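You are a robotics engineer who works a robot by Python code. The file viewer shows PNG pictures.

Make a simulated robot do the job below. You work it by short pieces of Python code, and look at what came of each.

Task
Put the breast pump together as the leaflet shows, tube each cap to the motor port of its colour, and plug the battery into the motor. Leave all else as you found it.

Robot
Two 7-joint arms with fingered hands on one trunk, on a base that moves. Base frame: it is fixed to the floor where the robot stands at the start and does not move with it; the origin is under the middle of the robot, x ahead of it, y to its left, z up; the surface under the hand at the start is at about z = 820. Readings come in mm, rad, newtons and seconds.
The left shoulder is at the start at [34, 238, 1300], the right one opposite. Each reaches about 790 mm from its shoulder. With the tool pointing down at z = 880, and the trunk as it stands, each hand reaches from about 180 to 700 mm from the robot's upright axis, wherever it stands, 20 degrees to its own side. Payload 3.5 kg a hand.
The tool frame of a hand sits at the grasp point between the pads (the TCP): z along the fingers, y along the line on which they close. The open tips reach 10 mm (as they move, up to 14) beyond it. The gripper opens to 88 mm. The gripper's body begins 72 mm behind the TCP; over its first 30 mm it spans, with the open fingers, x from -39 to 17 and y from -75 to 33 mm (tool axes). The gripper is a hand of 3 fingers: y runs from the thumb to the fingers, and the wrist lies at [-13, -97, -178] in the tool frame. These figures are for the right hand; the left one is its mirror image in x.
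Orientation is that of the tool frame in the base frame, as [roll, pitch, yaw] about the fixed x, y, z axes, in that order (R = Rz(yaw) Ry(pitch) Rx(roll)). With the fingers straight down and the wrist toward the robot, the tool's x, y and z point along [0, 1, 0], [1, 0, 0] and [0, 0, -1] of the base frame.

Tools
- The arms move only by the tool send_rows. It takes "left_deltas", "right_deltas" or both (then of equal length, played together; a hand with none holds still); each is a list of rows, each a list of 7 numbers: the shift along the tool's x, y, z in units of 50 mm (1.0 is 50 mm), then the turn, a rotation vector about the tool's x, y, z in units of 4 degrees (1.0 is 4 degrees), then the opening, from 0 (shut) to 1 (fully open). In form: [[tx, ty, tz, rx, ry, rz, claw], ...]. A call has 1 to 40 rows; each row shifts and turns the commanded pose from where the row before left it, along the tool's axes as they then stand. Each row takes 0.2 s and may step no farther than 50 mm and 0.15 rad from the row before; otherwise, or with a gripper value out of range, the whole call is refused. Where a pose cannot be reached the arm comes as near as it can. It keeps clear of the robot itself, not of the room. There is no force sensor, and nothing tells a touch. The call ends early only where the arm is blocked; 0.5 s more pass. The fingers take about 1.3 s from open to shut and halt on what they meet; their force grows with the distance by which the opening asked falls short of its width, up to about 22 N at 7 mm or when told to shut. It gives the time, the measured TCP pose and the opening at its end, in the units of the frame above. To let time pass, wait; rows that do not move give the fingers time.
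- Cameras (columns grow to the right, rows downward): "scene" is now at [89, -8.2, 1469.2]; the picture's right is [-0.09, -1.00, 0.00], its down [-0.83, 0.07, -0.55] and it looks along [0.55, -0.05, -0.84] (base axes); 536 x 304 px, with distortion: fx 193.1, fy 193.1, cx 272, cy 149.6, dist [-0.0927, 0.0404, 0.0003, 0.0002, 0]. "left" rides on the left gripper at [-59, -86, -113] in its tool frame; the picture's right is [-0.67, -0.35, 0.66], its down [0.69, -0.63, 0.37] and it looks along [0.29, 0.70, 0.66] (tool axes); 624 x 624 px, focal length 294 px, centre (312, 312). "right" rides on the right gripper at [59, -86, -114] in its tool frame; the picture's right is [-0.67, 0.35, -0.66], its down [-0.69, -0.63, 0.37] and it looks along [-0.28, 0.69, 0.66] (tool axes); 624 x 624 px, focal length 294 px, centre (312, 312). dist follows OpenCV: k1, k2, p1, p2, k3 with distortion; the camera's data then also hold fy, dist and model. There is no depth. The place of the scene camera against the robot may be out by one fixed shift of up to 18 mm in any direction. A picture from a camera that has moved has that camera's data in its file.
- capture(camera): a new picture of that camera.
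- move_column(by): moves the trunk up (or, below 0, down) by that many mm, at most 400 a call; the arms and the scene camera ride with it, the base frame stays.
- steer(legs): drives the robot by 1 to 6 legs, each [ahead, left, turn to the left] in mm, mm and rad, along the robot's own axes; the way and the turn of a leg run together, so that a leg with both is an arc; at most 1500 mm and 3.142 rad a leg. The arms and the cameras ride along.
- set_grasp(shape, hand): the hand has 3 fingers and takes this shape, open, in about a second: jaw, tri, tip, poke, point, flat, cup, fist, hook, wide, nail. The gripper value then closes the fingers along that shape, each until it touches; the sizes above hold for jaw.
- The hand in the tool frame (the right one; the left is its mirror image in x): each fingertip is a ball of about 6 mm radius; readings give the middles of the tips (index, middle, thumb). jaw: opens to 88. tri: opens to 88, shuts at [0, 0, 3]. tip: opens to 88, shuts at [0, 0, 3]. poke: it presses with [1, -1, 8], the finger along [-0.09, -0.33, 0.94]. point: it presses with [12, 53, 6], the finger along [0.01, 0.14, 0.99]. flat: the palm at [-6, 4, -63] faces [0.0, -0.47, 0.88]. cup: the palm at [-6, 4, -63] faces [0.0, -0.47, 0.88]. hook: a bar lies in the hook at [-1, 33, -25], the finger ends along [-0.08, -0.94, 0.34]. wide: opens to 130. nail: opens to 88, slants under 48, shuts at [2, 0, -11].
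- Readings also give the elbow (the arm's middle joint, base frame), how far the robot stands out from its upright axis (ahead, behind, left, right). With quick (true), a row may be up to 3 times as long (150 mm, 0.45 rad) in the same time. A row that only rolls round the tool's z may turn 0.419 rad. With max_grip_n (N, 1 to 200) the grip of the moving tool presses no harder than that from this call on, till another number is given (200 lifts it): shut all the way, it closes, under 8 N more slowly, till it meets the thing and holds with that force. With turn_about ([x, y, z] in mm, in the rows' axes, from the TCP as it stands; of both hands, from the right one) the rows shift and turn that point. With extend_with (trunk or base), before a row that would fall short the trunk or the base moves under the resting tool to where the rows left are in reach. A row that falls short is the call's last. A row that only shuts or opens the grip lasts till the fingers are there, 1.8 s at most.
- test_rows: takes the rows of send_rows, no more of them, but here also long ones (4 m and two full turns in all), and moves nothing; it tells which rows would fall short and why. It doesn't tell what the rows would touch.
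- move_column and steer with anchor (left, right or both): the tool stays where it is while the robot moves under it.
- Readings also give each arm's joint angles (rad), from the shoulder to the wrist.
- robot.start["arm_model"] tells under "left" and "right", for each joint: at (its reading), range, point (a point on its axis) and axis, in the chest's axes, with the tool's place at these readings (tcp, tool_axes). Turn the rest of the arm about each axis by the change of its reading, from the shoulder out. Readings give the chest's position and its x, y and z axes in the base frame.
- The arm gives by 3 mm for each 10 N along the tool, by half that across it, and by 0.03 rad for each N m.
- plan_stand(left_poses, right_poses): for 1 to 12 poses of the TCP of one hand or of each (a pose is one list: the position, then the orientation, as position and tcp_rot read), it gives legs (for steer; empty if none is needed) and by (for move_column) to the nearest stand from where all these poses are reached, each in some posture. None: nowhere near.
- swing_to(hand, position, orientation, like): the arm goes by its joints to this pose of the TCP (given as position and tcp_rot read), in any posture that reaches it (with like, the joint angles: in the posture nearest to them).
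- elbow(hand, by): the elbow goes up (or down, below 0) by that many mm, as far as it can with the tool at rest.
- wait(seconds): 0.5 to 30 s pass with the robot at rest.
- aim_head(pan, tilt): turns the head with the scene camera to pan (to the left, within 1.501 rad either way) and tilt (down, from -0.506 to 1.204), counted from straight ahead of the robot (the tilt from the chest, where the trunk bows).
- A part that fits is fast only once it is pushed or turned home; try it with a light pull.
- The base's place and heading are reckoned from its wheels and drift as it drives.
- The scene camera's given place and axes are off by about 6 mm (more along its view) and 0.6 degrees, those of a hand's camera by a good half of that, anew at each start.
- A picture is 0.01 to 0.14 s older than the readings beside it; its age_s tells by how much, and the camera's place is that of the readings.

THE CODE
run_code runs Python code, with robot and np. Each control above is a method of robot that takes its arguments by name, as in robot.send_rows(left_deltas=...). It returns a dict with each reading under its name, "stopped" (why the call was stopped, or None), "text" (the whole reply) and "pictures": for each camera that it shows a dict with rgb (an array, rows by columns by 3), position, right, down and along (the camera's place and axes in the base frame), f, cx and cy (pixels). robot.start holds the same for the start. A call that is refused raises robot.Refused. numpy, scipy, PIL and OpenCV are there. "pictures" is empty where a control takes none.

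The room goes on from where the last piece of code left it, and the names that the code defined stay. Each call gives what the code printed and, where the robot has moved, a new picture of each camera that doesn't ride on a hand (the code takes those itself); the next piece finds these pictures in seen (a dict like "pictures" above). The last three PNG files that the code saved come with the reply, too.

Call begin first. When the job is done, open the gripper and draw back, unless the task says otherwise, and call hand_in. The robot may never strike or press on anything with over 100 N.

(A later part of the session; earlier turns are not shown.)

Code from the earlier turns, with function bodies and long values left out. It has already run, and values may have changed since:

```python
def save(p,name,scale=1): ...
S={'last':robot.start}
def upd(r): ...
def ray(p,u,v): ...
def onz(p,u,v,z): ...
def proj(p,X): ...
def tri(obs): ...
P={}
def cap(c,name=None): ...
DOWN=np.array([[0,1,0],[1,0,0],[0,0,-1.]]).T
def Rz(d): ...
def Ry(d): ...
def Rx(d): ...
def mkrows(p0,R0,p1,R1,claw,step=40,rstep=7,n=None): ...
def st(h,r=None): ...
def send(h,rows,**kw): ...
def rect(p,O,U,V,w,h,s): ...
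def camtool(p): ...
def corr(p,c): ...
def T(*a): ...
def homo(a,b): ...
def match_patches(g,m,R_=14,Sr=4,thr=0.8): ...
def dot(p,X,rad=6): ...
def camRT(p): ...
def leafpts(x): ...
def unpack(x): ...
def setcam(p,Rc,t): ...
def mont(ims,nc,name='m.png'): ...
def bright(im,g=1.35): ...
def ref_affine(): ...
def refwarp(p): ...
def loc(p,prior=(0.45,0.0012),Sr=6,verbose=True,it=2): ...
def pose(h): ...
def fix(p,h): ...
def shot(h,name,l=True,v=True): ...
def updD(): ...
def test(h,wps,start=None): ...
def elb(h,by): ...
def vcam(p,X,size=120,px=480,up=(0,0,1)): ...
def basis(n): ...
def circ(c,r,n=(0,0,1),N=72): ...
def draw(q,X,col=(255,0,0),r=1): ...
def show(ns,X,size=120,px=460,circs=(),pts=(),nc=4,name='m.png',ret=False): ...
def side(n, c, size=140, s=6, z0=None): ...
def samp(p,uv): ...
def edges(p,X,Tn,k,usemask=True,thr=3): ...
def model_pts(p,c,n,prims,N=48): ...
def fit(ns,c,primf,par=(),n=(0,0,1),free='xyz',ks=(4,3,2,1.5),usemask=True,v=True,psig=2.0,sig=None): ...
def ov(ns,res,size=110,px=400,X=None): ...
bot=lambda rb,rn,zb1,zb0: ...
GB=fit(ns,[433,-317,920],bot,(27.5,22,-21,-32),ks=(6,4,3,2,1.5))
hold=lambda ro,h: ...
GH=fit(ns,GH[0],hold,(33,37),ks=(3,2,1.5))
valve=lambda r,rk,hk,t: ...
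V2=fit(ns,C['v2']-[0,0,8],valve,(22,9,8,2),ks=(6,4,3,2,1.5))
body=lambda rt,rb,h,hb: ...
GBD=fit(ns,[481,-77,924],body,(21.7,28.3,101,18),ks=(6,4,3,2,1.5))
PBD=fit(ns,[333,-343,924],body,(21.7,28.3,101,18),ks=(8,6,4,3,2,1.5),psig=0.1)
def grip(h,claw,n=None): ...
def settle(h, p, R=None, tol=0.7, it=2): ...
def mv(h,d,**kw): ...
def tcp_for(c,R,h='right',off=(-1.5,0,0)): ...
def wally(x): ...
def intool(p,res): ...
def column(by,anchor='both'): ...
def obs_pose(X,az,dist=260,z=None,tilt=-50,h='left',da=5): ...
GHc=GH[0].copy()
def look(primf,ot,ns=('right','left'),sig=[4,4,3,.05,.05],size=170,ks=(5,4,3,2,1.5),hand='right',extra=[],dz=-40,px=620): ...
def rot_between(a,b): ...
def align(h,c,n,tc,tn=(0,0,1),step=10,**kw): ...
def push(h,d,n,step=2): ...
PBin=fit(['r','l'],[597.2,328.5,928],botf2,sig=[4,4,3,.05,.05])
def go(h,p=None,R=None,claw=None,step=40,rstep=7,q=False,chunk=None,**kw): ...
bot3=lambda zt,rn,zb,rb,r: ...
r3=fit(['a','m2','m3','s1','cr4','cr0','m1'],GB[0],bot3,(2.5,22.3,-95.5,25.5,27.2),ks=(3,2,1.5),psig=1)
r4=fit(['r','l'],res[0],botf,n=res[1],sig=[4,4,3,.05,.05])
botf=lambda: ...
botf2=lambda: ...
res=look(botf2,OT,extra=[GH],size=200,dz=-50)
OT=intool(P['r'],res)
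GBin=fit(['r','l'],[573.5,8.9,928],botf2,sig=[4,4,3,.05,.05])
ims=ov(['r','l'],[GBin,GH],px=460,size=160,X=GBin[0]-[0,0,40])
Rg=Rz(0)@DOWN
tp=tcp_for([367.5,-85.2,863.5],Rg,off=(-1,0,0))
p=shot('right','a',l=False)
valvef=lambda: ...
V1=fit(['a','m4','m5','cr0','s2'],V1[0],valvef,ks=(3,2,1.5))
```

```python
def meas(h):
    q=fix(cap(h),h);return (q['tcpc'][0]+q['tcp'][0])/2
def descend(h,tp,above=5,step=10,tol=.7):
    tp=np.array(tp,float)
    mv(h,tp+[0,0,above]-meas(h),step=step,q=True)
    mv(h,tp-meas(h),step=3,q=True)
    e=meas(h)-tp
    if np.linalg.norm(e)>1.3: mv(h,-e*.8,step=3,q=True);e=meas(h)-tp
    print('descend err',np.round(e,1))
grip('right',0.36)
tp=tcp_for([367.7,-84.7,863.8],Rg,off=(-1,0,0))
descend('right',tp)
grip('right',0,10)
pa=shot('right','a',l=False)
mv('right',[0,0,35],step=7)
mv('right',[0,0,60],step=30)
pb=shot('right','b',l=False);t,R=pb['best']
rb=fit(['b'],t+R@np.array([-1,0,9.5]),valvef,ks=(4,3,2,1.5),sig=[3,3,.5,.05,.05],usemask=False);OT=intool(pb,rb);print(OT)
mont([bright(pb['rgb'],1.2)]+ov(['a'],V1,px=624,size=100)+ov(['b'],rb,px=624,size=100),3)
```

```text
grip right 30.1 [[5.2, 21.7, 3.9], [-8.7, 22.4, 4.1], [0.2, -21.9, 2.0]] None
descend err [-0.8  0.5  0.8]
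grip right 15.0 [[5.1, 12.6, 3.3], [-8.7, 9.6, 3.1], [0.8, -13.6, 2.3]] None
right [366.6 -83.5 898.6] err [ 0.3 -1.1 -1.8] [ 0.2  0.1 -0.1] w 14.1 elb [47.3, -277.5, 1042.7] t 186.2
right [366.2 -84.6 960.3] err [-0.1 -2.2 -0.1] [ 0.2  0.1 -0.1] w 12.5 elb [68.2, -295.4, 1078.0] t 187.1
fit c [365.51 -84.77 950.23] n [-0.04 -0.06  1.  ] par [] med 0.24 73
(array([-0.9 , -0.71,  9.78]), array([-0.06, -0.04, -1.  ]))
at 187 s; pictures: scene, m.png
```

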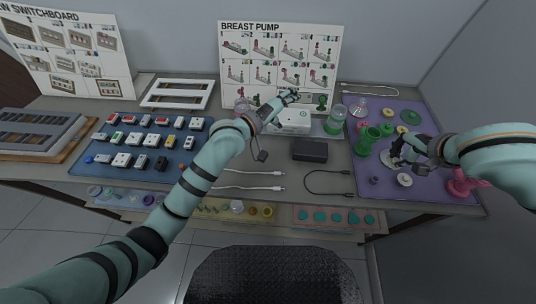

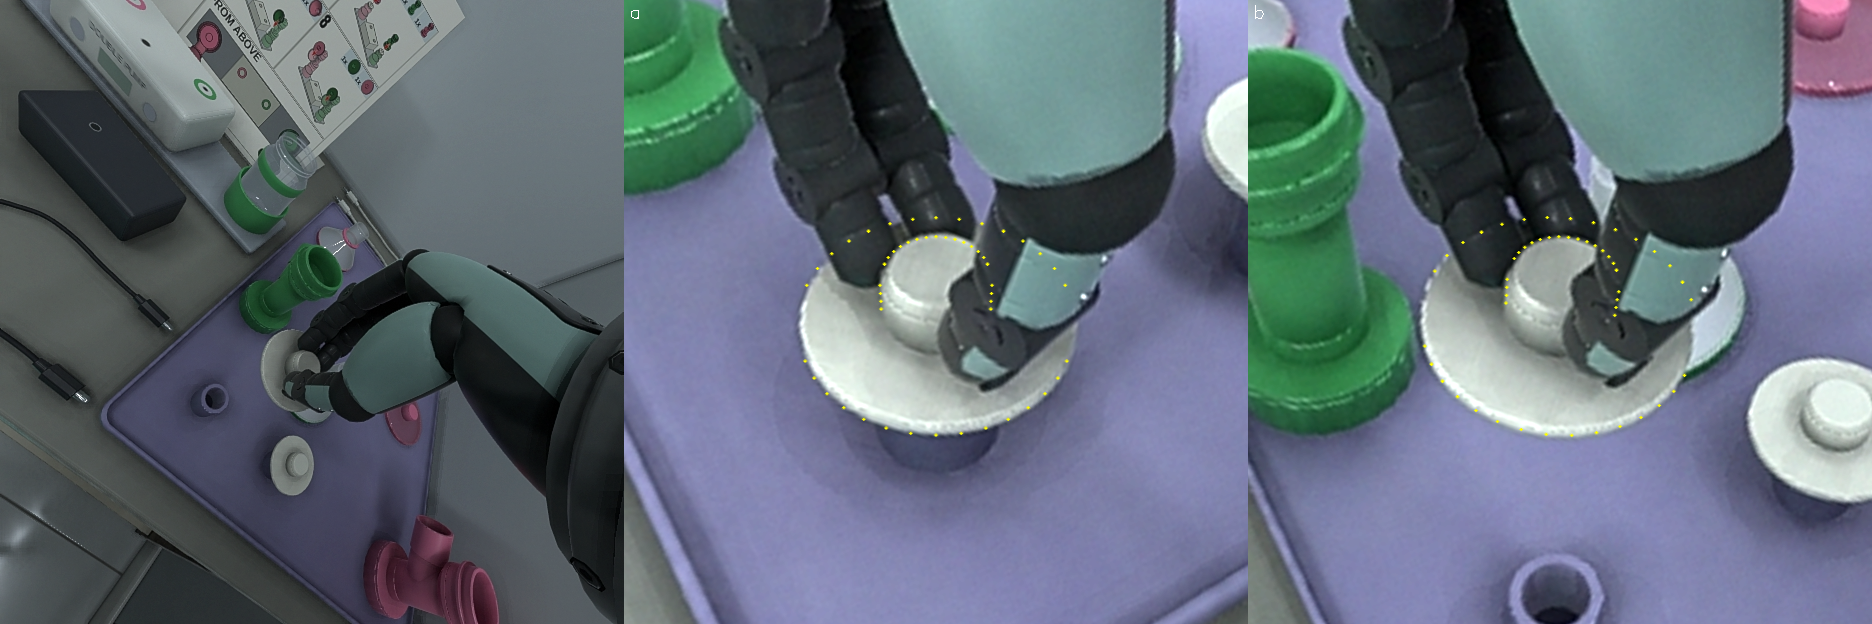

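```python
Rp=Rz(10)@DOWN
mv('right',[0,0,50])
tp=np.array([GBin[0][0],GBin[0][1],965])-Rp@OT[0]
go('right',[tp[0],tp[1],1010],Rp,step=35)
go('right',tp,Rp,step=15)
valvef2=lambda:[('c',0,22,[(100,150),(-150,-100)]),('c',-2.6,22,'front'),('s',-2.2,-.4,22,2)]
res=look(valvef2,OT,extra=[GBin],size=110,dz=-15,sig=[3,3,2,.08,.08]);OT=intool(P['r'],res)
```

```text
right [ 369.3  -83.4 1009.2] err [ 3.1 -1.  -1.2] [ 0.2  0.2 -0.1] w 11.4 elb [83.6, -303.7, 1119.7] t 187.9
right [ 575.9   11.8 1008.6] err [ 1.7  2.7 -1.4] [-0.  -0.1 -0.2] w 12.5 elb [271.6, -188.8, 1080.0] t 191.1
right [575.9   7.8 972.6] err [ 1.7 -1.3 -2.2] [ 0.1 -0.1 -0.2] w 12.7 elb [259.2, -188.9, 1061.5] t 192.1
loc 94 dt [ 0.1  -0.28 -0.84] dr [-0.03 -0.02 -0.05] rms 0.035
loc 54 dt [-1.72  0.65 -1.06] dr [0.08 0.   0.06] rms 0.028
fit c [575.49   6.19 961.33] n [-0.06 -0.18  0.98] par [] med 0.34 69
intool [-1.37 -0.33 11.25] [-0.17 -0.09 -0.98] tcp [575.57   7.59 972.57] cmd [574.27   9.1  974.78]
at 192 s; pictures: scene, m.png
```

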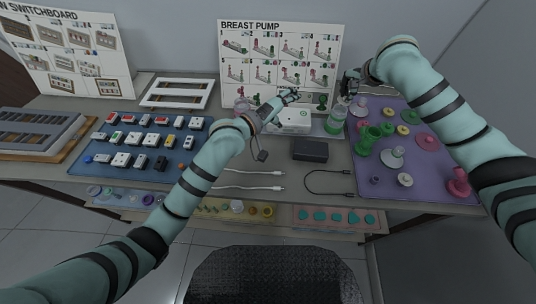

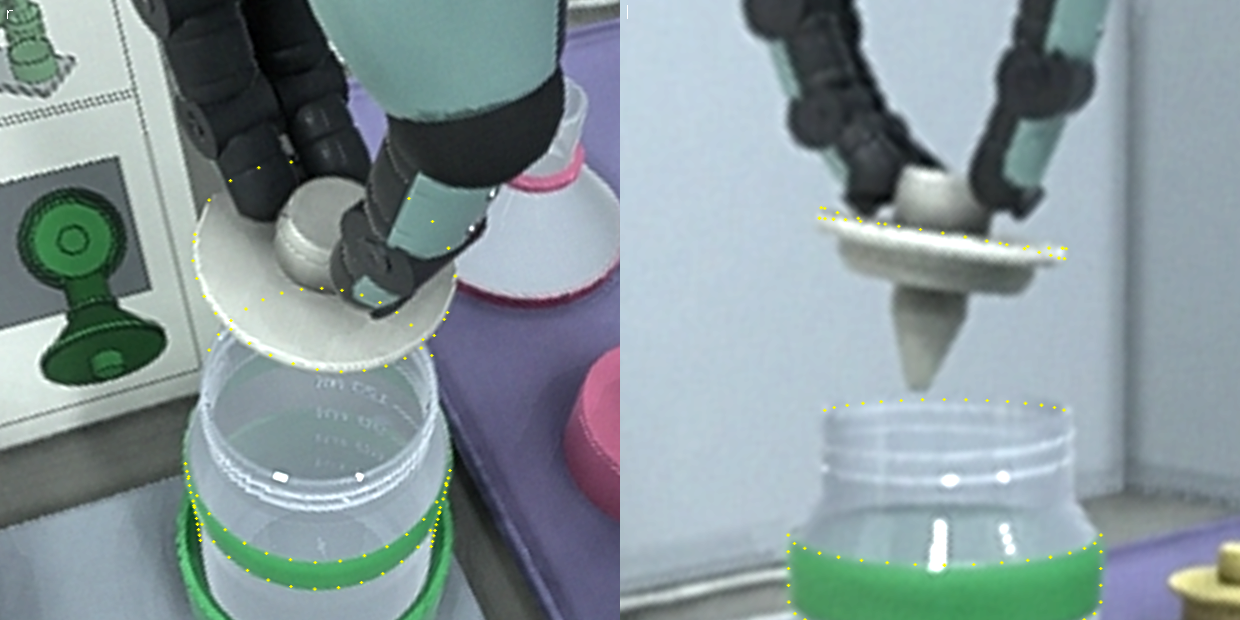

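```python
GBc=np.array([573.7,8.3,929.2])
align('right',res[0],res[1],[GBc[0],GBc[1],943])
valvef2=lambda:[('c',0,22,[(100,150),(-150,-100)]),('c',-2.6,22,'front'),('s',-2.2,-.4,22,2)]
res=look(valvef2,OT,extra=[GBin],size=110,dz=-5,sig=[3,3,2,.08,.08]);OT=intool(P['r'],res)
```

```text
right [574.   11.9 952.3] err [ 0.8 -1.8 -3.4] [ 0.1 -0.2  0.4] w 12.7 elb [277.2, -168.0, 1067.4] t 193.8
loc 72 dt [-0.31  0.13  0.17] dr [ 0.01 -0.02  0.02] rms 0.041
loc 54 dt [-1.67  0.64 -0.99] dr [0.08 0.02 0.07] rms 0.027
fit c [574.19   9.15 941.51] n [-0.07  0.08  0.99] par [] med 0.27 68
intool [-2.15  0.71 11.83] [-0.08 -0.14 -0.99] tcp [573.73  13.27 952.82] cmd [573.24  13.65 955.74]
at 194 s; pictures: scene, m.png
```

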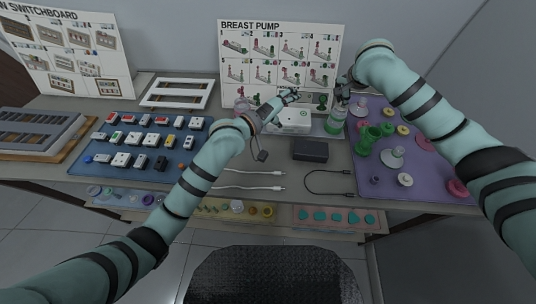

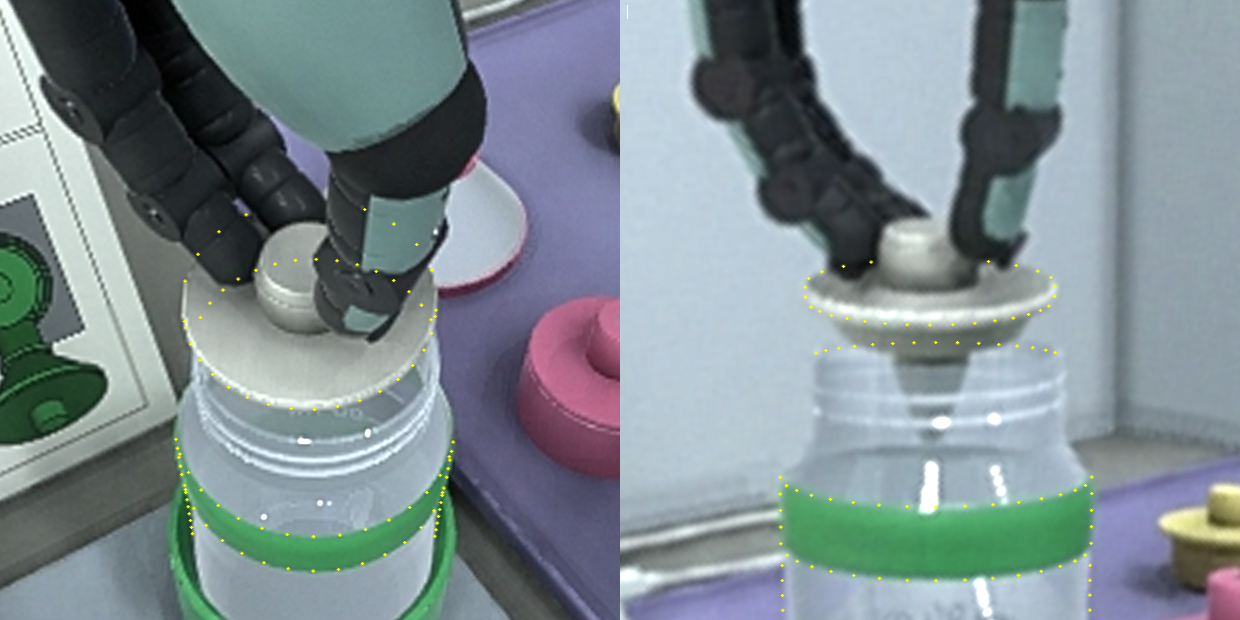

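```python
mv('right',[-0.7,-0.5,-6],step=3)
push('right',[0,0,-1],4)
res=look(valvef2,OT,extra=[GBin],size=110,dz=-5,sig=[3,3,2,.08,.08]);OT=intool(P['r'],res)
```

```text
right [573.6  12.2 948.3] err [ 1.1 -1.  -1.4] [ 0.2 -0.2  0.4] w 12.7 elb [274.7, -169.2, 1062.9] t 194.7
[572.6  12.5 945.1] lag -2.6 e [ 0.1 -0.7 -2.6] w 12.7
[572.4  12.8 944.8] lag -1.0 e [-0.1 -0.4 -1. ] w 12.6
[573.2  12.4 944.7] lag 0.9 e [ 0.6 -0.7  0.9] w 12.0
[573.2  12.6 942.4] lag 0.6 e [ 0.7 -0.6  0.6] w 12.8
loc 69 dt [0.12 0.05 1.12] dr [-0.03 -0.03 -0.  ] rms 0.04
loc 55 dt [-0.94  0.27  0.07] dr [ 0.11 -0.05  0.08] rms 0.032
fit c [576.78   7.02 928.03] n [-0.04  0.03  1.  ] par [] med 0.22 65
intool [-3.76  3.53 15.43] [-0.13 -0.12 -0.98] tcp [573.43  12.9  942.82] cmd [572.54  13.15 941.74]
at 197 s; pictures: scene, m.png
```

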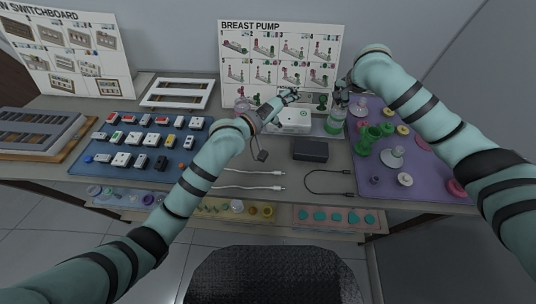

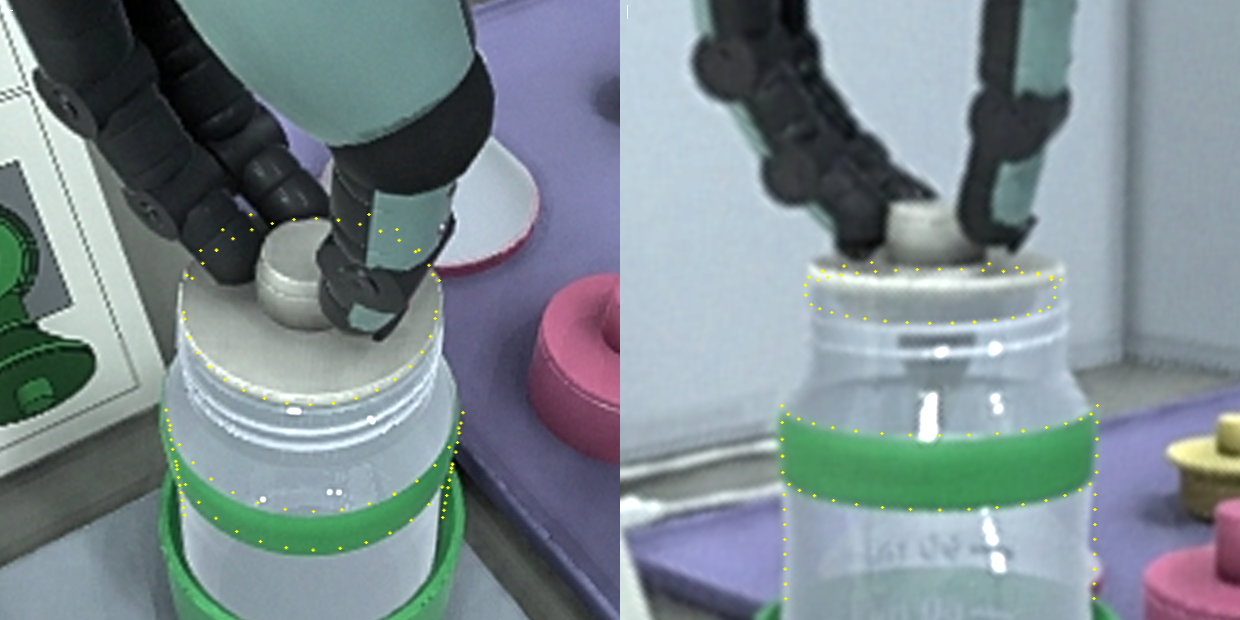

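```python
push('right',[0,0,-1],2)
mv('right',[0,0,4],step=2)
grip('right',0.3)
mv('right',[0,0,40],step=10)
shot('right','r');shot('left','l')
botv=lambda:[('c',-20,27.8,'front'),('c',-32.3,27.8,'front'),('s',-32,-20,27.8,5),('s',-55,-36,27.6,8)]
GBin=fit(['r','l'],GBin[0],botv,sig=[4,4,3,.01,.01])
rv=fit(['r','l'],GBin[0]+[0,0,4.5],valvef,sig=[3,3,2,.05,.05])
mont(ov(['r','l'],[rv],px=620,size=100),2)
```

```text
[573.2  12.3 942.6] lag 2.9 e [ 0.7 -0.8  2.9] w 12.9
[574.2  12.4 942.7] lag 5.0 e [ 1.7 -0.8  5. ] w 13.0
right [574.2  13.8 943.8] err [1.7 0.6 2.1] [ 0.2 -0.3  0.4] w 13.0 elb [275.1, -171.1, 1062.7] t 199.1
grip right 26.6 [[6.1, 22.2, 4.2], [-8.4, 19.8, 3.4], [-0.3, -20.5, 3.4]] None
right [573.6  12.4 979.7] err [ 1.1 -0.8 -2. ] [ 0.1 -0.2  0.3] w 26.4 elb [281.9, -167.8, 1083.2] t 202.8
loc 80 dt [-1.08 -0.47  0.31] dr [-0.02 -0.06  0.01] rms 0.041
loc 54 dt [ 0.09 -0.34 -0.17] dr [ 0.09 -0.07  0.01] rms 0.027
fit c [573.41   8.16 927.38] n [ 0. -0.  1.] par [] med 0.28 149
fit c [572.69   7.67 932.66] n [ 0.01 -0.01  1.  ] par [] med 0.46 157
at 203 s; pictures: scene, m.png
```

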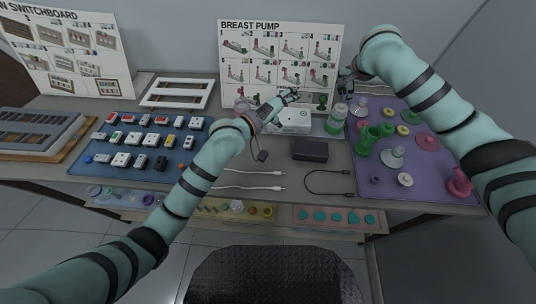

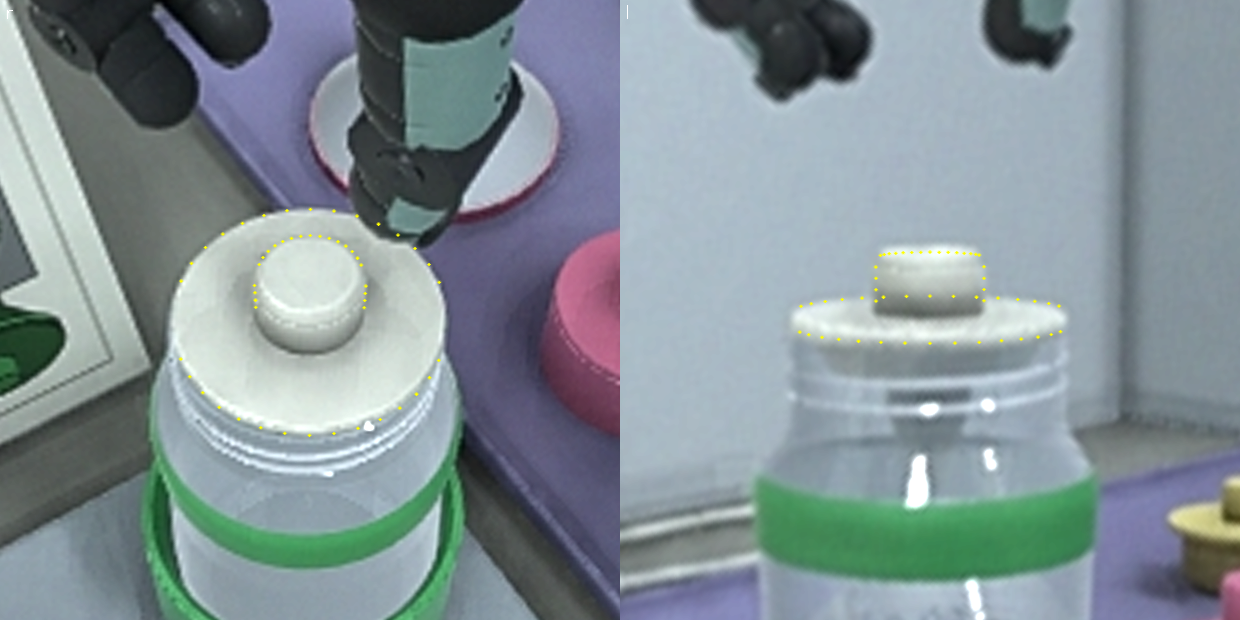

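```python
go('left',[450,420,1050],Rz(-50)@Ry(-40)@DOWN)
go('left',*obs_pose([597,328,900],-65,dist=280,z=975))
mv('right',[-20,0,30])
Rg=Rz(0)@DOWN
tp=tcp_for([361.4,-169,863.8],Rg,off=(-1.5,0,0))
go('right',[tp[0]+30,tp[1]+10,1000],Rg,claw=0.36)
go('right',tp+[0,0,30],Rg,step=25);settle('right',tp+[0,0,30])
p=shot('right','a',l=False)
V2=fit(['a','m2','m3','m4','s2'],V2[0],valvef,ks=(3,2,1.5));print(intool(p,V2))
tp=tcp_for([V2[0][0],V2[0][1],863.6],Rg,off=(-1.5,0,0))
descend('right',tp)
grip('right',0,5)
mv('right',[0,0,35],step=7)
mv('right',[0,0,60],step=30)
pb=shot('right','b',l=False);t,R=pb['best']
rb=fit(['b'],t+R@np.array([-1,0,9.5]),valvef,ks=(4,3,2,1.5),sig=[3,3,.5,.05,.05],usemask=False);OT=intool(pb,rb);print(OT)
mont([bright(pb['rgb'],1.2)]+ov(['a'],V2,px=624,size=100)+ov(['b'],rb,px=624,size=100),3)
```

```text
left [ 449.3  420.3 1048.2] err [-0.7  0.3 -1.8] [-0.   0.2 -0. ] w 87.7 elb [97.8, 720.1, 1050.8] t 205.2
left [598.4 488.3 965. ] err [-2.1 -0.1 -1.6] [-0.2 -0.  -0.2] w 87.7 elb [218.1, 622.5, 1014.2] t 206.7
right [ 553.7   11.8 1010.5] err [ 1.2 -1.4 -1.2] [ 0.1 -0.3  0.5] w 26.1 elb [281.8, -178.2, 1094.0] t 207.4
right [ 390.4 -157.3  997.8] err [-1.   0.2 -2.2] [-0.1  0.   0.1] w 29.6 elb [50.6, -305.0, 1095.2] t 209.7
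right [ 360.8 -169.6  891.3] err [-0.6 -2.1 -2.5] [-0.1  0.   0.1] w 29.6 elb [-13.4, -268.3, 1033.1] t 212.2
settle right [-1.5  1.2  1.4] cmd-off [-0.7  2.5  2.4]
fit c [ 361.44 -169.46  854.61] n [0. 0. 1.] par [] med 0.38 371
(array([-3.19,  1.31, 40.57]), array([ 0., -0., -1.]))
descend err [ 0.3 -0.7 -0.1]
grip right 25.8 [[5.4, 17.5, 4.2], [-10.7, 19.9, 3.3], [-0.2, -21.3, 2.9]] None
right [ 360.7 -169.5  899.6] err [ 0.4 -2.  -0.6] [-0.1  0.   0.1] w 0.0 elb [-7.6, -270.8, 1030.2] t 217.7
right [ 362.2 -168.6  960.8] err [ 1.9 -1.1  0.6] [-0.1  0.   0.1] w 0.0 elb [5.1, -291.5, 1070.2] t 218.6
fit c [ 362.75 -171.48  950.7 ] n [ 0.01 -0.    1.  ] par [] med 0.32 27
(array([-3.19,  0.5 ,  9.61]), array([-0.  ,  0.01, -1.  ]))
at 219 s; pictures: scene, m.png
```

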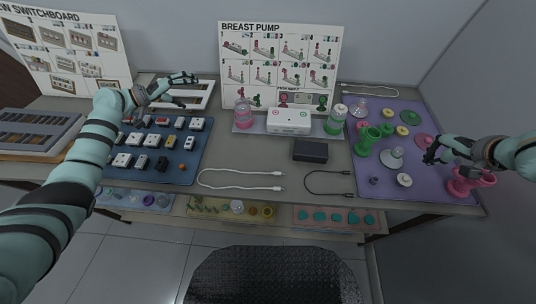

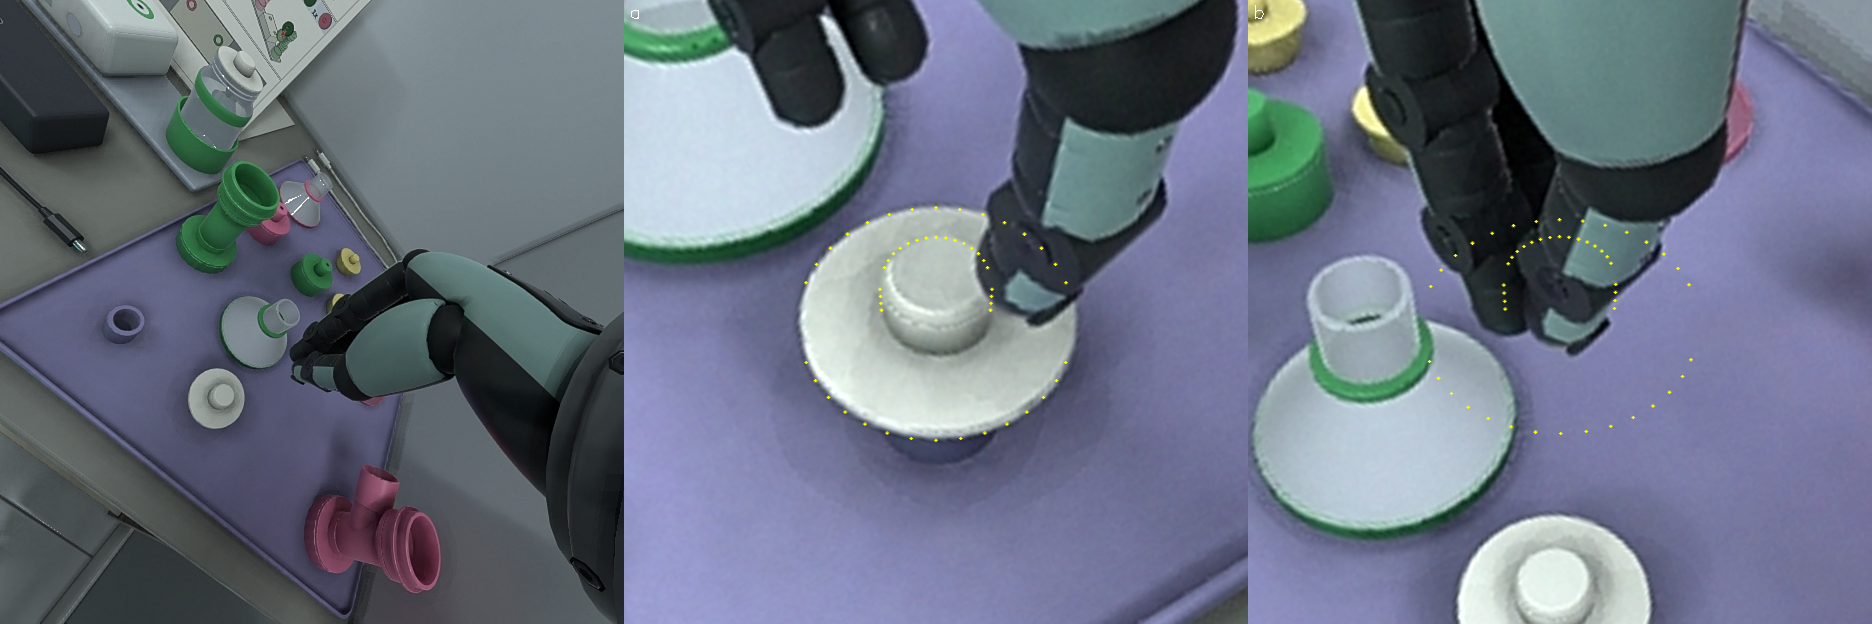

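```python
def close(h,n,tries=4):
    grip(h,0,n);w=S['last'][h+'_width']
    for i in range(tries):
        r=upd(robot.wait(seconds=0.5));w2=r[h+'_width']
        if abs(w2-w)<0.6: break
        w=w2
    print('closed',h,w2,r[h+'_fingertips']);return w2
grip('right',0.36,20)
go('right',tp+[0,0,30],Rg,step=25);settle('right',tp+[0,0,30])
p=shot('right','a',l=False)
V2=fit(['a'],V2[0],valvef,ks=(3,2,1.5),sig=[3,3,.1,.03,.03]);print(intool(p,V2))
tp=tcp_for([V2[0][0],V2[0][1],864.8],Rg,off=(-1.5,0,0))
descend('right',tp)
w=close('right',8)
pa=shot('right','c',l=False)
mont(ov(['a','c'],V2,px=624,size=100),2)
```

```text
grip right 29.9 [[4.7, 20.9, 3.8], [-10.1, 21.8, 3.7], [-0.6, -22.2, 2.3]] None
right [ 361.7 -169.1  891.7] err [ 0.3 -1.1 -1.9] [-0.1  0.   0.1] w 29.9 elb [-8.4, -263.7, 1025.6] t 221.3
settle right [ 0.1 -0.  -0.4] cmd-off [-1.4  1.5  1.9]
fit c [ 362.31 -169.67  854.56] n [ 0.01 -0.01  1.  ] par [] med 0.23 73
(array([-1.63,  0.32, 38.57]), array([-0.01,  0.01, -1.  ]))
descend err [-0.2  0.7  0.6]
grip right 9.3 [[5.4, 10.2, 4.3], [-9.4, 9.1, 3.4], [-0.4, -15.2, 3.4]] None
closed right 9.4 [[5.4, 10.2, 4.3], [-9.4, 9.1, 3.4], [-0.4, -15.2, 3.4]]
at 227 s; pictures: scene, m.png
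```

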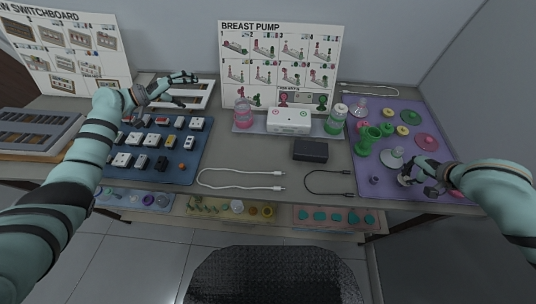

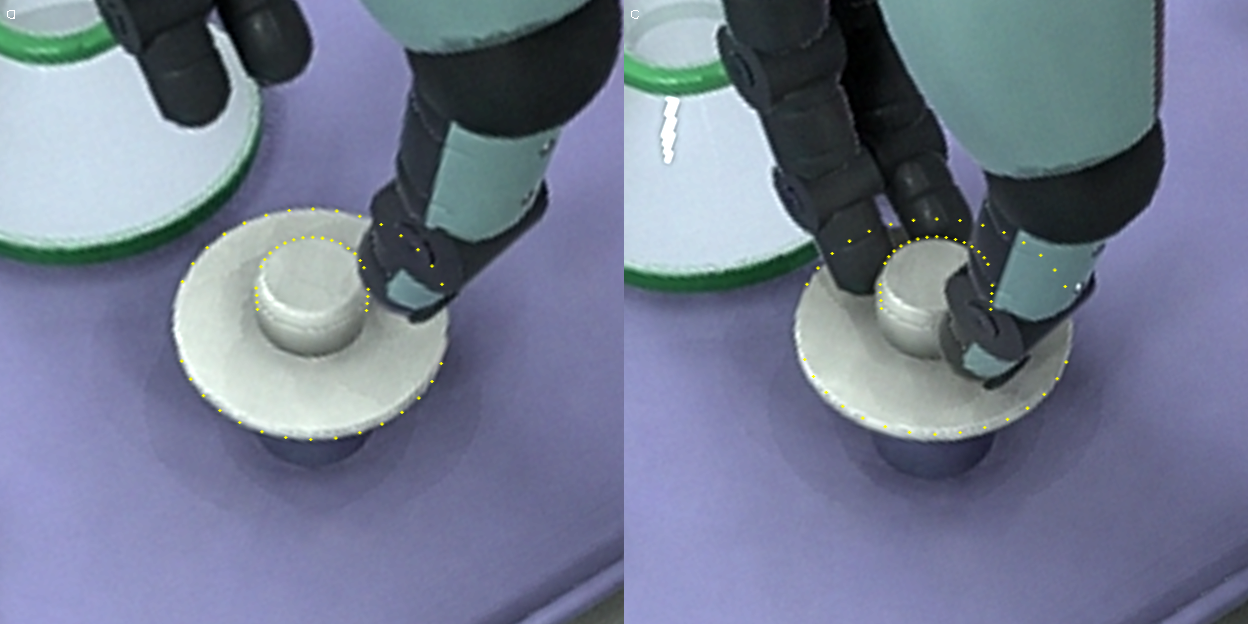

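```python
mv('right',[0,0,35],step=7)
mv('right',[0,0,100],step=30)
pb=shot('right','b',l=False);t,R=pb['best']
rb=fit(['b'],t+R@np.array([-1,-1,10.5]),valvef2,ks=(4,3,2,1.5),sig=[3,3,.5,.05,.05],usemask=False);OT=intool(pb,rb);print(OT)
assert S['last']['right_width']>4
Rp=Rz(35)@DOWN
tp=np.array([597.1,328.6,963])-Rp@OT[0]
go('right',[450,50,1010],Rz(15)@DOWN)
go('right',[tp[0],tp[1],1010],Rp,step=35)
go('right',tp,Rp,step=15)
res=look(valvef2,OT,extra=[PBin],size=110,dz=-15,sig=[3,3,2,.08,.08]);OT=intool(P['r'],res)
PBin=fit(['r','l'],PBin[0],botv,sig=[4,4,3,.01,.01])
```

```text
right [ 362.6 -168.1  901. ] err [ 2.2 -0.3 -1.5] [-0.1  0.   0.1] w 10.5 elb [-7.9, -268.4, 1033.8] t 228.3
elbow near wall [6.6, -296.3, 1080.9]
elbow [17.4, -275.0, 1035.4] None
right [ 362.9 -168.6  999.8] err [ 2.5 -0.8 -2.7] [-0.1  0.   0.1] w 10.2 elb [24.5, -284.8, 1058.8] t 230.8
fit c [ 360.89 -169.3   988.43] n [-0.07  0.03  1.  ] par [] med 0.31 39
(array([-1.2 , -1.13, 11.19]), array([ 0.03, -0.07, -1.  ]))
right [ 451.9   48.9 1009.9] err [ 1.9 -1.1 -0.1] [ 0.1 -0.2  0.1] w 11.0 elb [227.0, -213.5, 1057.4] t 233.3
right [ 596.9  330.9 1009.2] err [-0.5  0.7 -0.8] [0.  0.1 0.1] w 11.0 elb [341.0, 45.8, 1128.2] t 236.4
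right [595.4 328.6 973.3] err [-2.  -1.6 -0.9] [0.  0.1 0.1] w 11.0 elb [333.4, 45.9, 1109.0] t 237.5
loc 37 dt [-0.52  0.9  -0.01] dr [-0.01 -0.01 -0.02] rms 0.044
loc 69 dt [-0.96  1.07 -0.15] dr [ 0.05 -0.06 -0.09] rms 0.049
fit c [596.59 328.02 959.66] n [-0.11 -0.09  0.99] par [] med 0.23 65
intool [-2.33  0.06 12.48] [-0.01 -0.14 -0.99] tcp [595.23 329.9  972.14] cmd [597.34 330.23 974.19]
fit c [598.19 327.44 927.47] n [0.01 0.   1.  ] par [] med 0.28 135
at 237 s; pictures: scene, m.png
```

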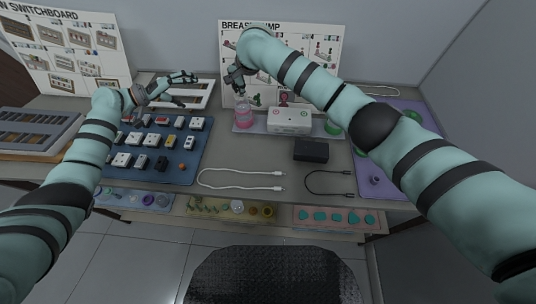

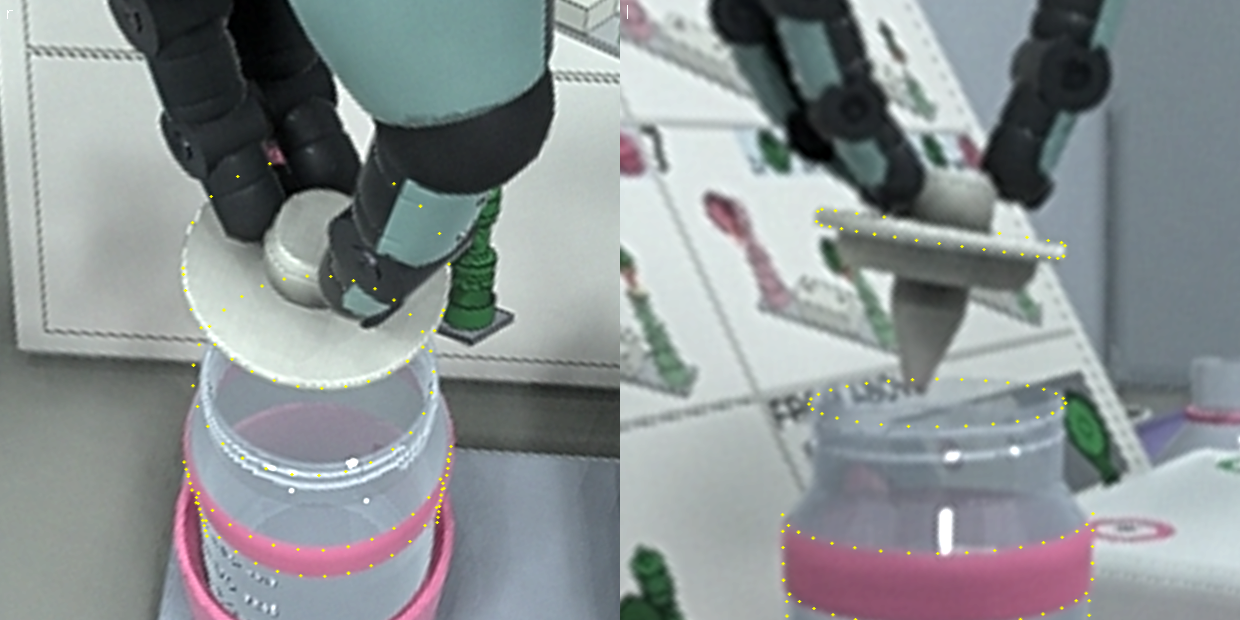

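```python
align('right',res[0],res[1],[597.7,327.9,941],step=12)
res=look(valvef2,OT,extra=[PBin],size=110,dz=-5,sig=[3,3,2,.08,.08]);OT=intool(P['r'],res)
d=np.array([597.8,327.8,932.5])-res[0];print(d)
if np.linalg.norm(d[:2])<4:
    mv('right',[d[0],d[1],d[2]*0.3],step=5);mv('right',[0,0,d[2]*0.7],step=4)
    push('right',[0,0,-1],2)
    shot('right','r');shot('left','l');mont(ov(['r','l'],[PBin],px=620,size=100),2)
```

```text
right [601.1 331.4 954.2] err [ 1.   0.1 -0.9] [-0.2 -0.1  0.1] w 11.1 elb [330.4, 85.1, 1135.7] t 238.6
loc 32 dt [-0.49 -0.12 -0.24] dr [-0.08  0.04  0.02] rms 0.04
loc 65 dt [-0.94  1.13 -0.29] dr [ 0.05 -0.06 -0.09] rms 0.059
fit c [598.31 329.19 941.24] n [-0.   -0.01  1.  ] par [] med 0.24 64
intool [-2.08 -0.36 12.35] [-0.02 -0.15 -0.99] tcp [598.78 332.17 953.4 ] cmd [600.05 331.34 955.11]
[-0.51 -1.39 -8.74]
right [599.5 329.9 952.2] err [-0.1 -0.1 -0.3] [-0.3 -0.2  0.1] w 11.2 elb [330.6, 83.8, 1132.0] t 239.3
right [600.  329.9 945.9] err [ 0.4 -0.1 -0.5] [-0.2 -0.3  0.1] w 11.0 elb [329.5, 80.4, 1130.3] t 240.6
[599.7 329.3 943.1] lag -1.3 e [ 0.1 -0.6 -1.3] w 11.5
[599.4 329.3 943. ] lag 0.7 e [-0.1 -0.7  0.7] w 10.7
loc 29 dt [-1.1   0.19  0.85] dr [-0.01 -0.05 -0.06] rms 0.04
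loc 65 dt [-1.12  1.11 -0.06] dr [ 0.08 -0.07 -0.08] rms 0.049
at 242 s; pictures: scene, m.png
```

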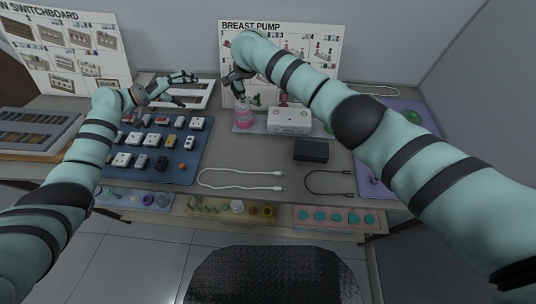

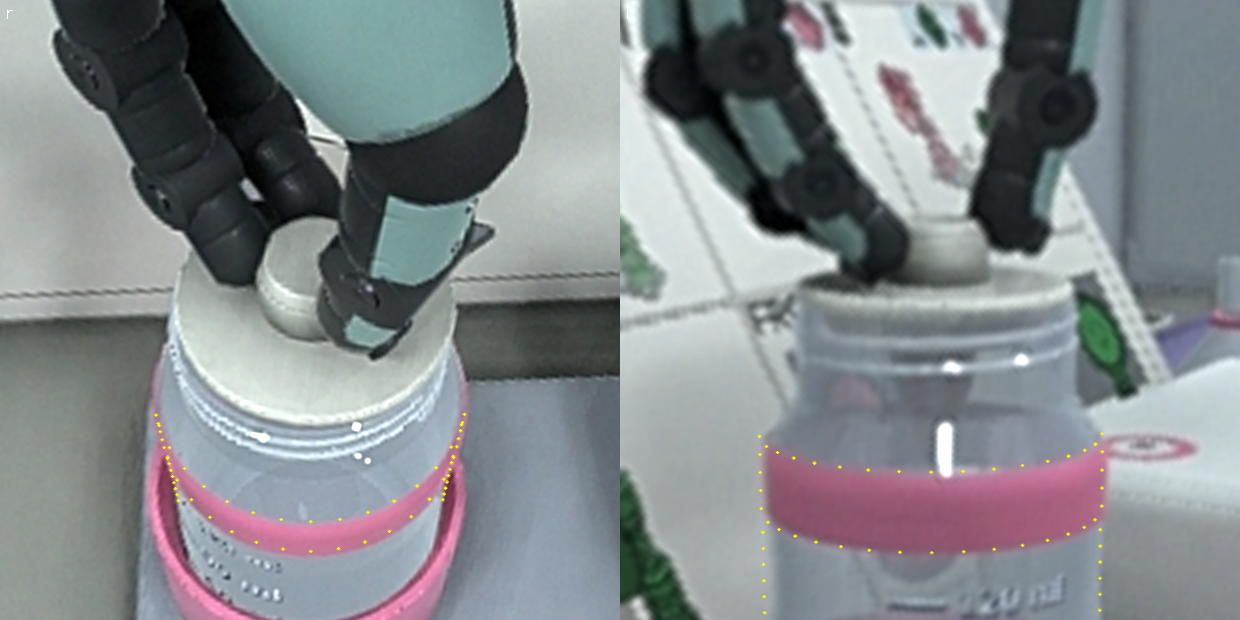

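```python
push('right',[0,0,-1],1)
mv('right',[0,0,4.5],step=2)
grip('right',0.3,20)
mv('right',[0,0,40],step=10)
shot('right','r');shot('left','l')
PBin=fit(['r','l'],PBin[0],botv,sig=[4,4,3,.01,.01])
rvp=fit(['r','l'],PBin[0]+[0,0,4.5],valvef,sig=[3,3,2,.05,.05])
ims=ov(['r','l'],[rvp],px=460,size=100)
mv('right',[-30,-30,30])
def spout_n(az,el): return np.array([np.cos(np.radians(el))*np.cos(np.radians(az)),np.cos(np.radians(el))*np.sin(np.radians(az)),np.sin(np.radians(el))])
ims+=show(['m2','R0f'],PBD[0]-[0,0,40],size=130,px=460,ret=True)
ims+=show(['cr3','cr7','s1','m5'],GBD[0]-[0,0,40],size=130,px=460,ret=True)
mont(ims,4)
```

```text
[599.7 329.4 942.8] lag 2.4 e [ 0.2 -0.6  2.4] w 10.8
right [600.3 329.3 943.5] err [ 0.7 -0.7 -1.4] [-0.2 -0.2  0.1] w 10.7 elb [330.2, 81.8, 1131.0] t 243.2
grip right 25.3 [[5.0, 18.9, 4.6], [-9.0, 19.3, 3.0], [1.1, -20.7, 2.6]] None
right [598.8 328.5 983.3] err [-0.8 -1.4 -1.6] [-0.1 -0.3  0.2] w 26.6 elb [334.5, 78.1, 1140.5] t 246.6
loc 41 dt [-0.36  0.57 -0.45] dr [-0.05 -0.01  0.06] rms 0.033
loc 84 dt [-1.24  1.03 -0.16] dr [ 0.07 -0.07 -0.07] rms 0.052
fit c [597.02 328.02 927.34] n [ 0.01 -0.01  1.  ] par [] med 0.28 145
fit c [597.17 327.61 931.56] n [ 0.06 -0.05  1.  ] par [] med 0.26 128
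right [ 567.   299.  1014.1] err [-2.5 -1.  -0.8] [-0.1 -0.   0.1] w 26.6 elb [341.0, 25.0, 1125.1] t 247.6
at 248 s; pictures: scene, m.png
```

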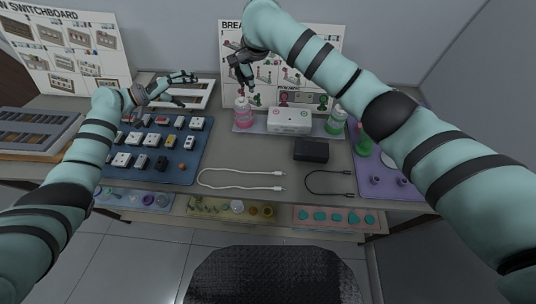

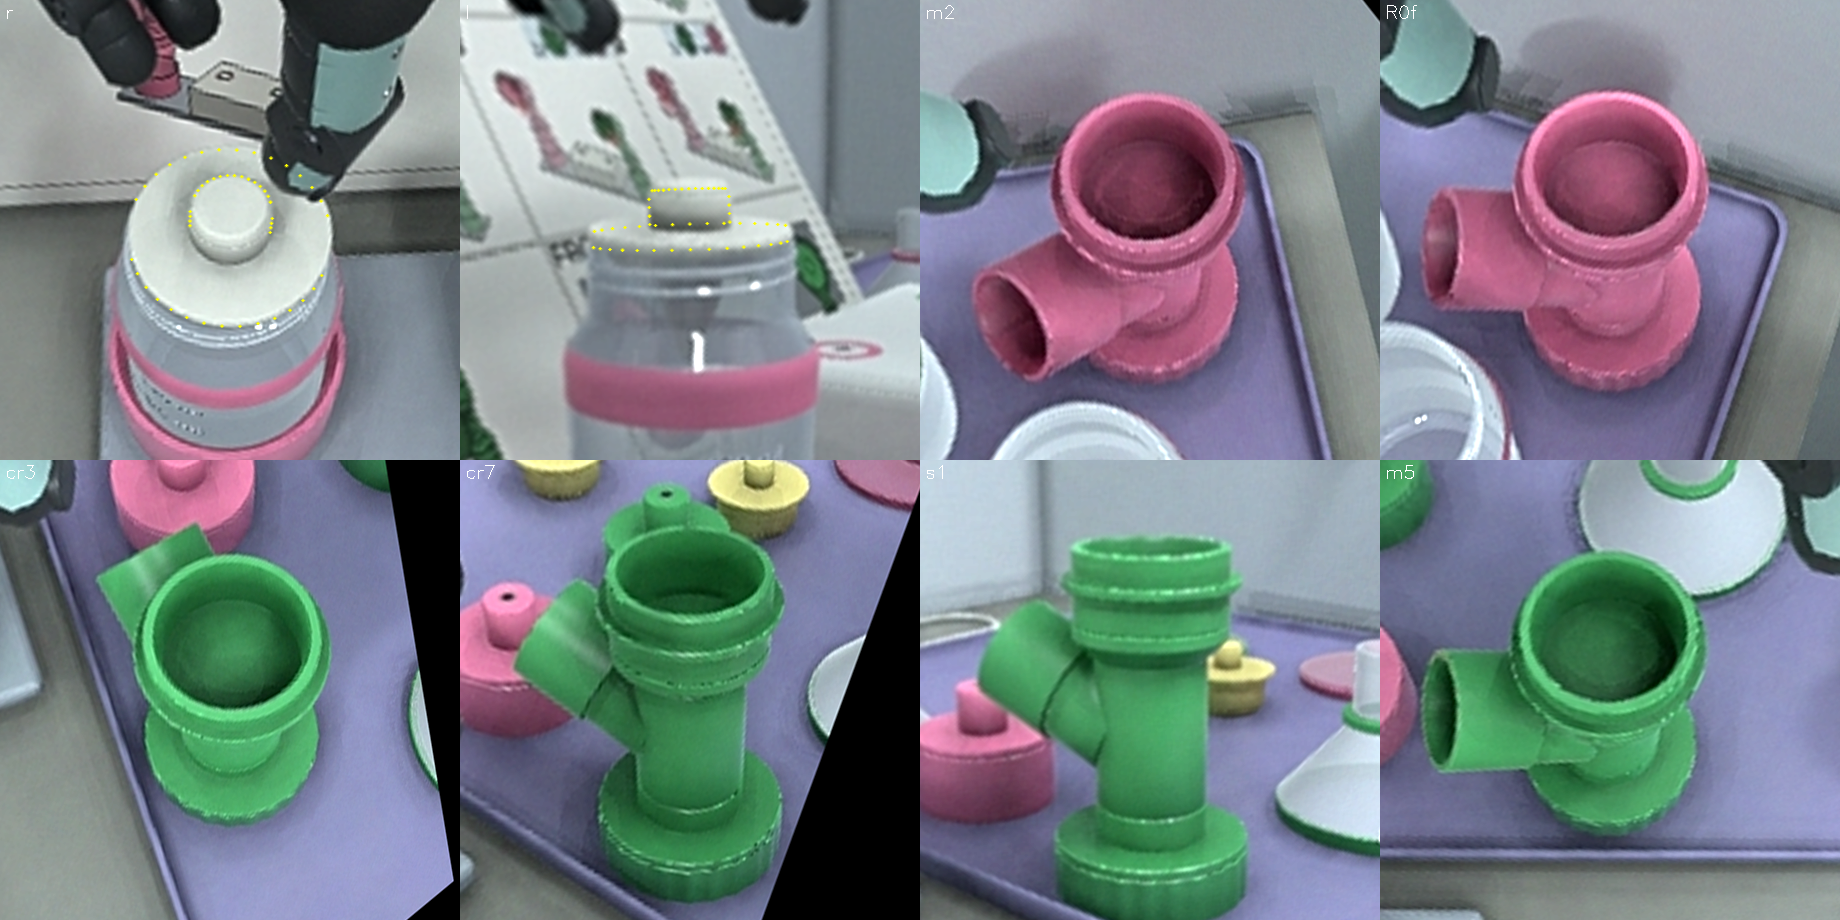

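```python
show(['m2','R0f'],PBD[0]-[0,0,40],size=130,px=460,ret=True)
Xp=T('v0',92,324,'v1',60,248);print(Xp,Xp[0]-PBD[0])
show(['cr3','cr7','s1','m5'],GBD[0]-[0,0,40],size=130,px=460,ret=True)
Xg=T('v0',147,91,'v3',59,249,'v1',92,163);print(Xg,Xg[0]-GBD[0])
sp=lambda r:[('c',0,r,'front'),('s',-18,-2,r,8)]
azg=np.degrees(np.arctan2(*(Xg[0]-GBD[0])[[1,0]]));azp=np.degrees(np.arctan2(*(Xp[0]-PBD[0])[[1,0]]))
ns=['m5','s1','cr7','cl2','cr3','m2','m4','cr8','s2']
SG_=fit(ns,Xg[0],sp,(15.7,),n=spout_n(azg,30),free='xyzt',ks=(4,3,2,1.5));print(SG_[0]-GBD[0],np.degrees(np.arctan2(SG_[1][1],SG_[1][0])),np.degrees(np.arcsin(SG_[1][2])))
ims=ov(ns[:4],SG_,px=460,size=90)
ns=['m2','R0f']
SP_=fit(ns,Xp[0],sp,(15.7,),n=spout_n(azp,30),free='xyzt',ks=(4,3,2,1.5));print(SP_[0]-PBD[0],np.degrees(np.arctan2(SP_[1][1],SP_[1][0])),np.degrees(np.arcsin(SP_[1][2])))
ims+=ov(ns,SP_,px=460,size=90)
mont(ims,4)
print(S['last']['text'])
```

```text
(array([ 383.23, -319.02,  885.61]), array([0.39, 0.39])) [ 43.16  19.59 -36.38]
(array([528.87, -72.31, 890.32]), array([0.24, 0.74, 0.83])) [ 46.49   4.71 -33.51]
fit c [528.98 -71.51 889.8 ] n [0.92 0.09 0.38] par [16.01] med 0.26 324
[ 46.6    5.51 -34.03] 5.868377540548308 22.532560768562533
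fit c [ 388.02 -318.75  883.38] n [0.68 0.39 0.62] par [17.1] med 0.21 81
[ 47.95  19.85 -38.61] 29.991335909181075 38.099220155953695
clock: 247.6
left_position: [595.5, 488.8, 965.9]
left_tcp_rot: [2.271, 0.0, 0.529]
left_width: 87.7
left_shape: jaw
left_fingertips: [[-5.0, 49.2, 2.1], [8.9, 49.9, 3.5], [0.3, -50.1, 0.4]]
left_joint angles: [0.63, 0.661, -0.061, 1.058, 2.491, -1.339, -1.094]
left_elbow: [219.3, 623.6, 1014.1]
right_position: [564.3, 298.2, 1014.1]
right_tcp_rot: [-3.0, 0.008, 2.187]
right_width: 26.6
right_shape: jaw
right_fingertips: [[4.6, 19.9, 2.3], [-9.0, 19.3, 3.0], [1.1, -20.7, 2.6]]
right_joint angles: [1.347, 0.178, -0.724, 1.152, 1.335, -1.731, 0.902]
right_elbow: [341.0, 25.0, 1125.1]
right joints allow a turn about the tool's z of: [1.222, -0.873]
trunk travel left (down, up): [-276.0, 179.0]
robot x, y, heading: [-0.2, 222.2, 0.005]
stands out: [633.0, 230.0, 500.0, 302.0]
chest position: [-2.4, 222.7, 1200.6]
chest axes: [[0.9959, 0.004, -0.0901], [-0.0042, 1.0, -0.002], [0.09, 0.0024, 0.9959]]
head pan, tilt: [0.0, 0.902]
at 248 s; pictures: m.png
```

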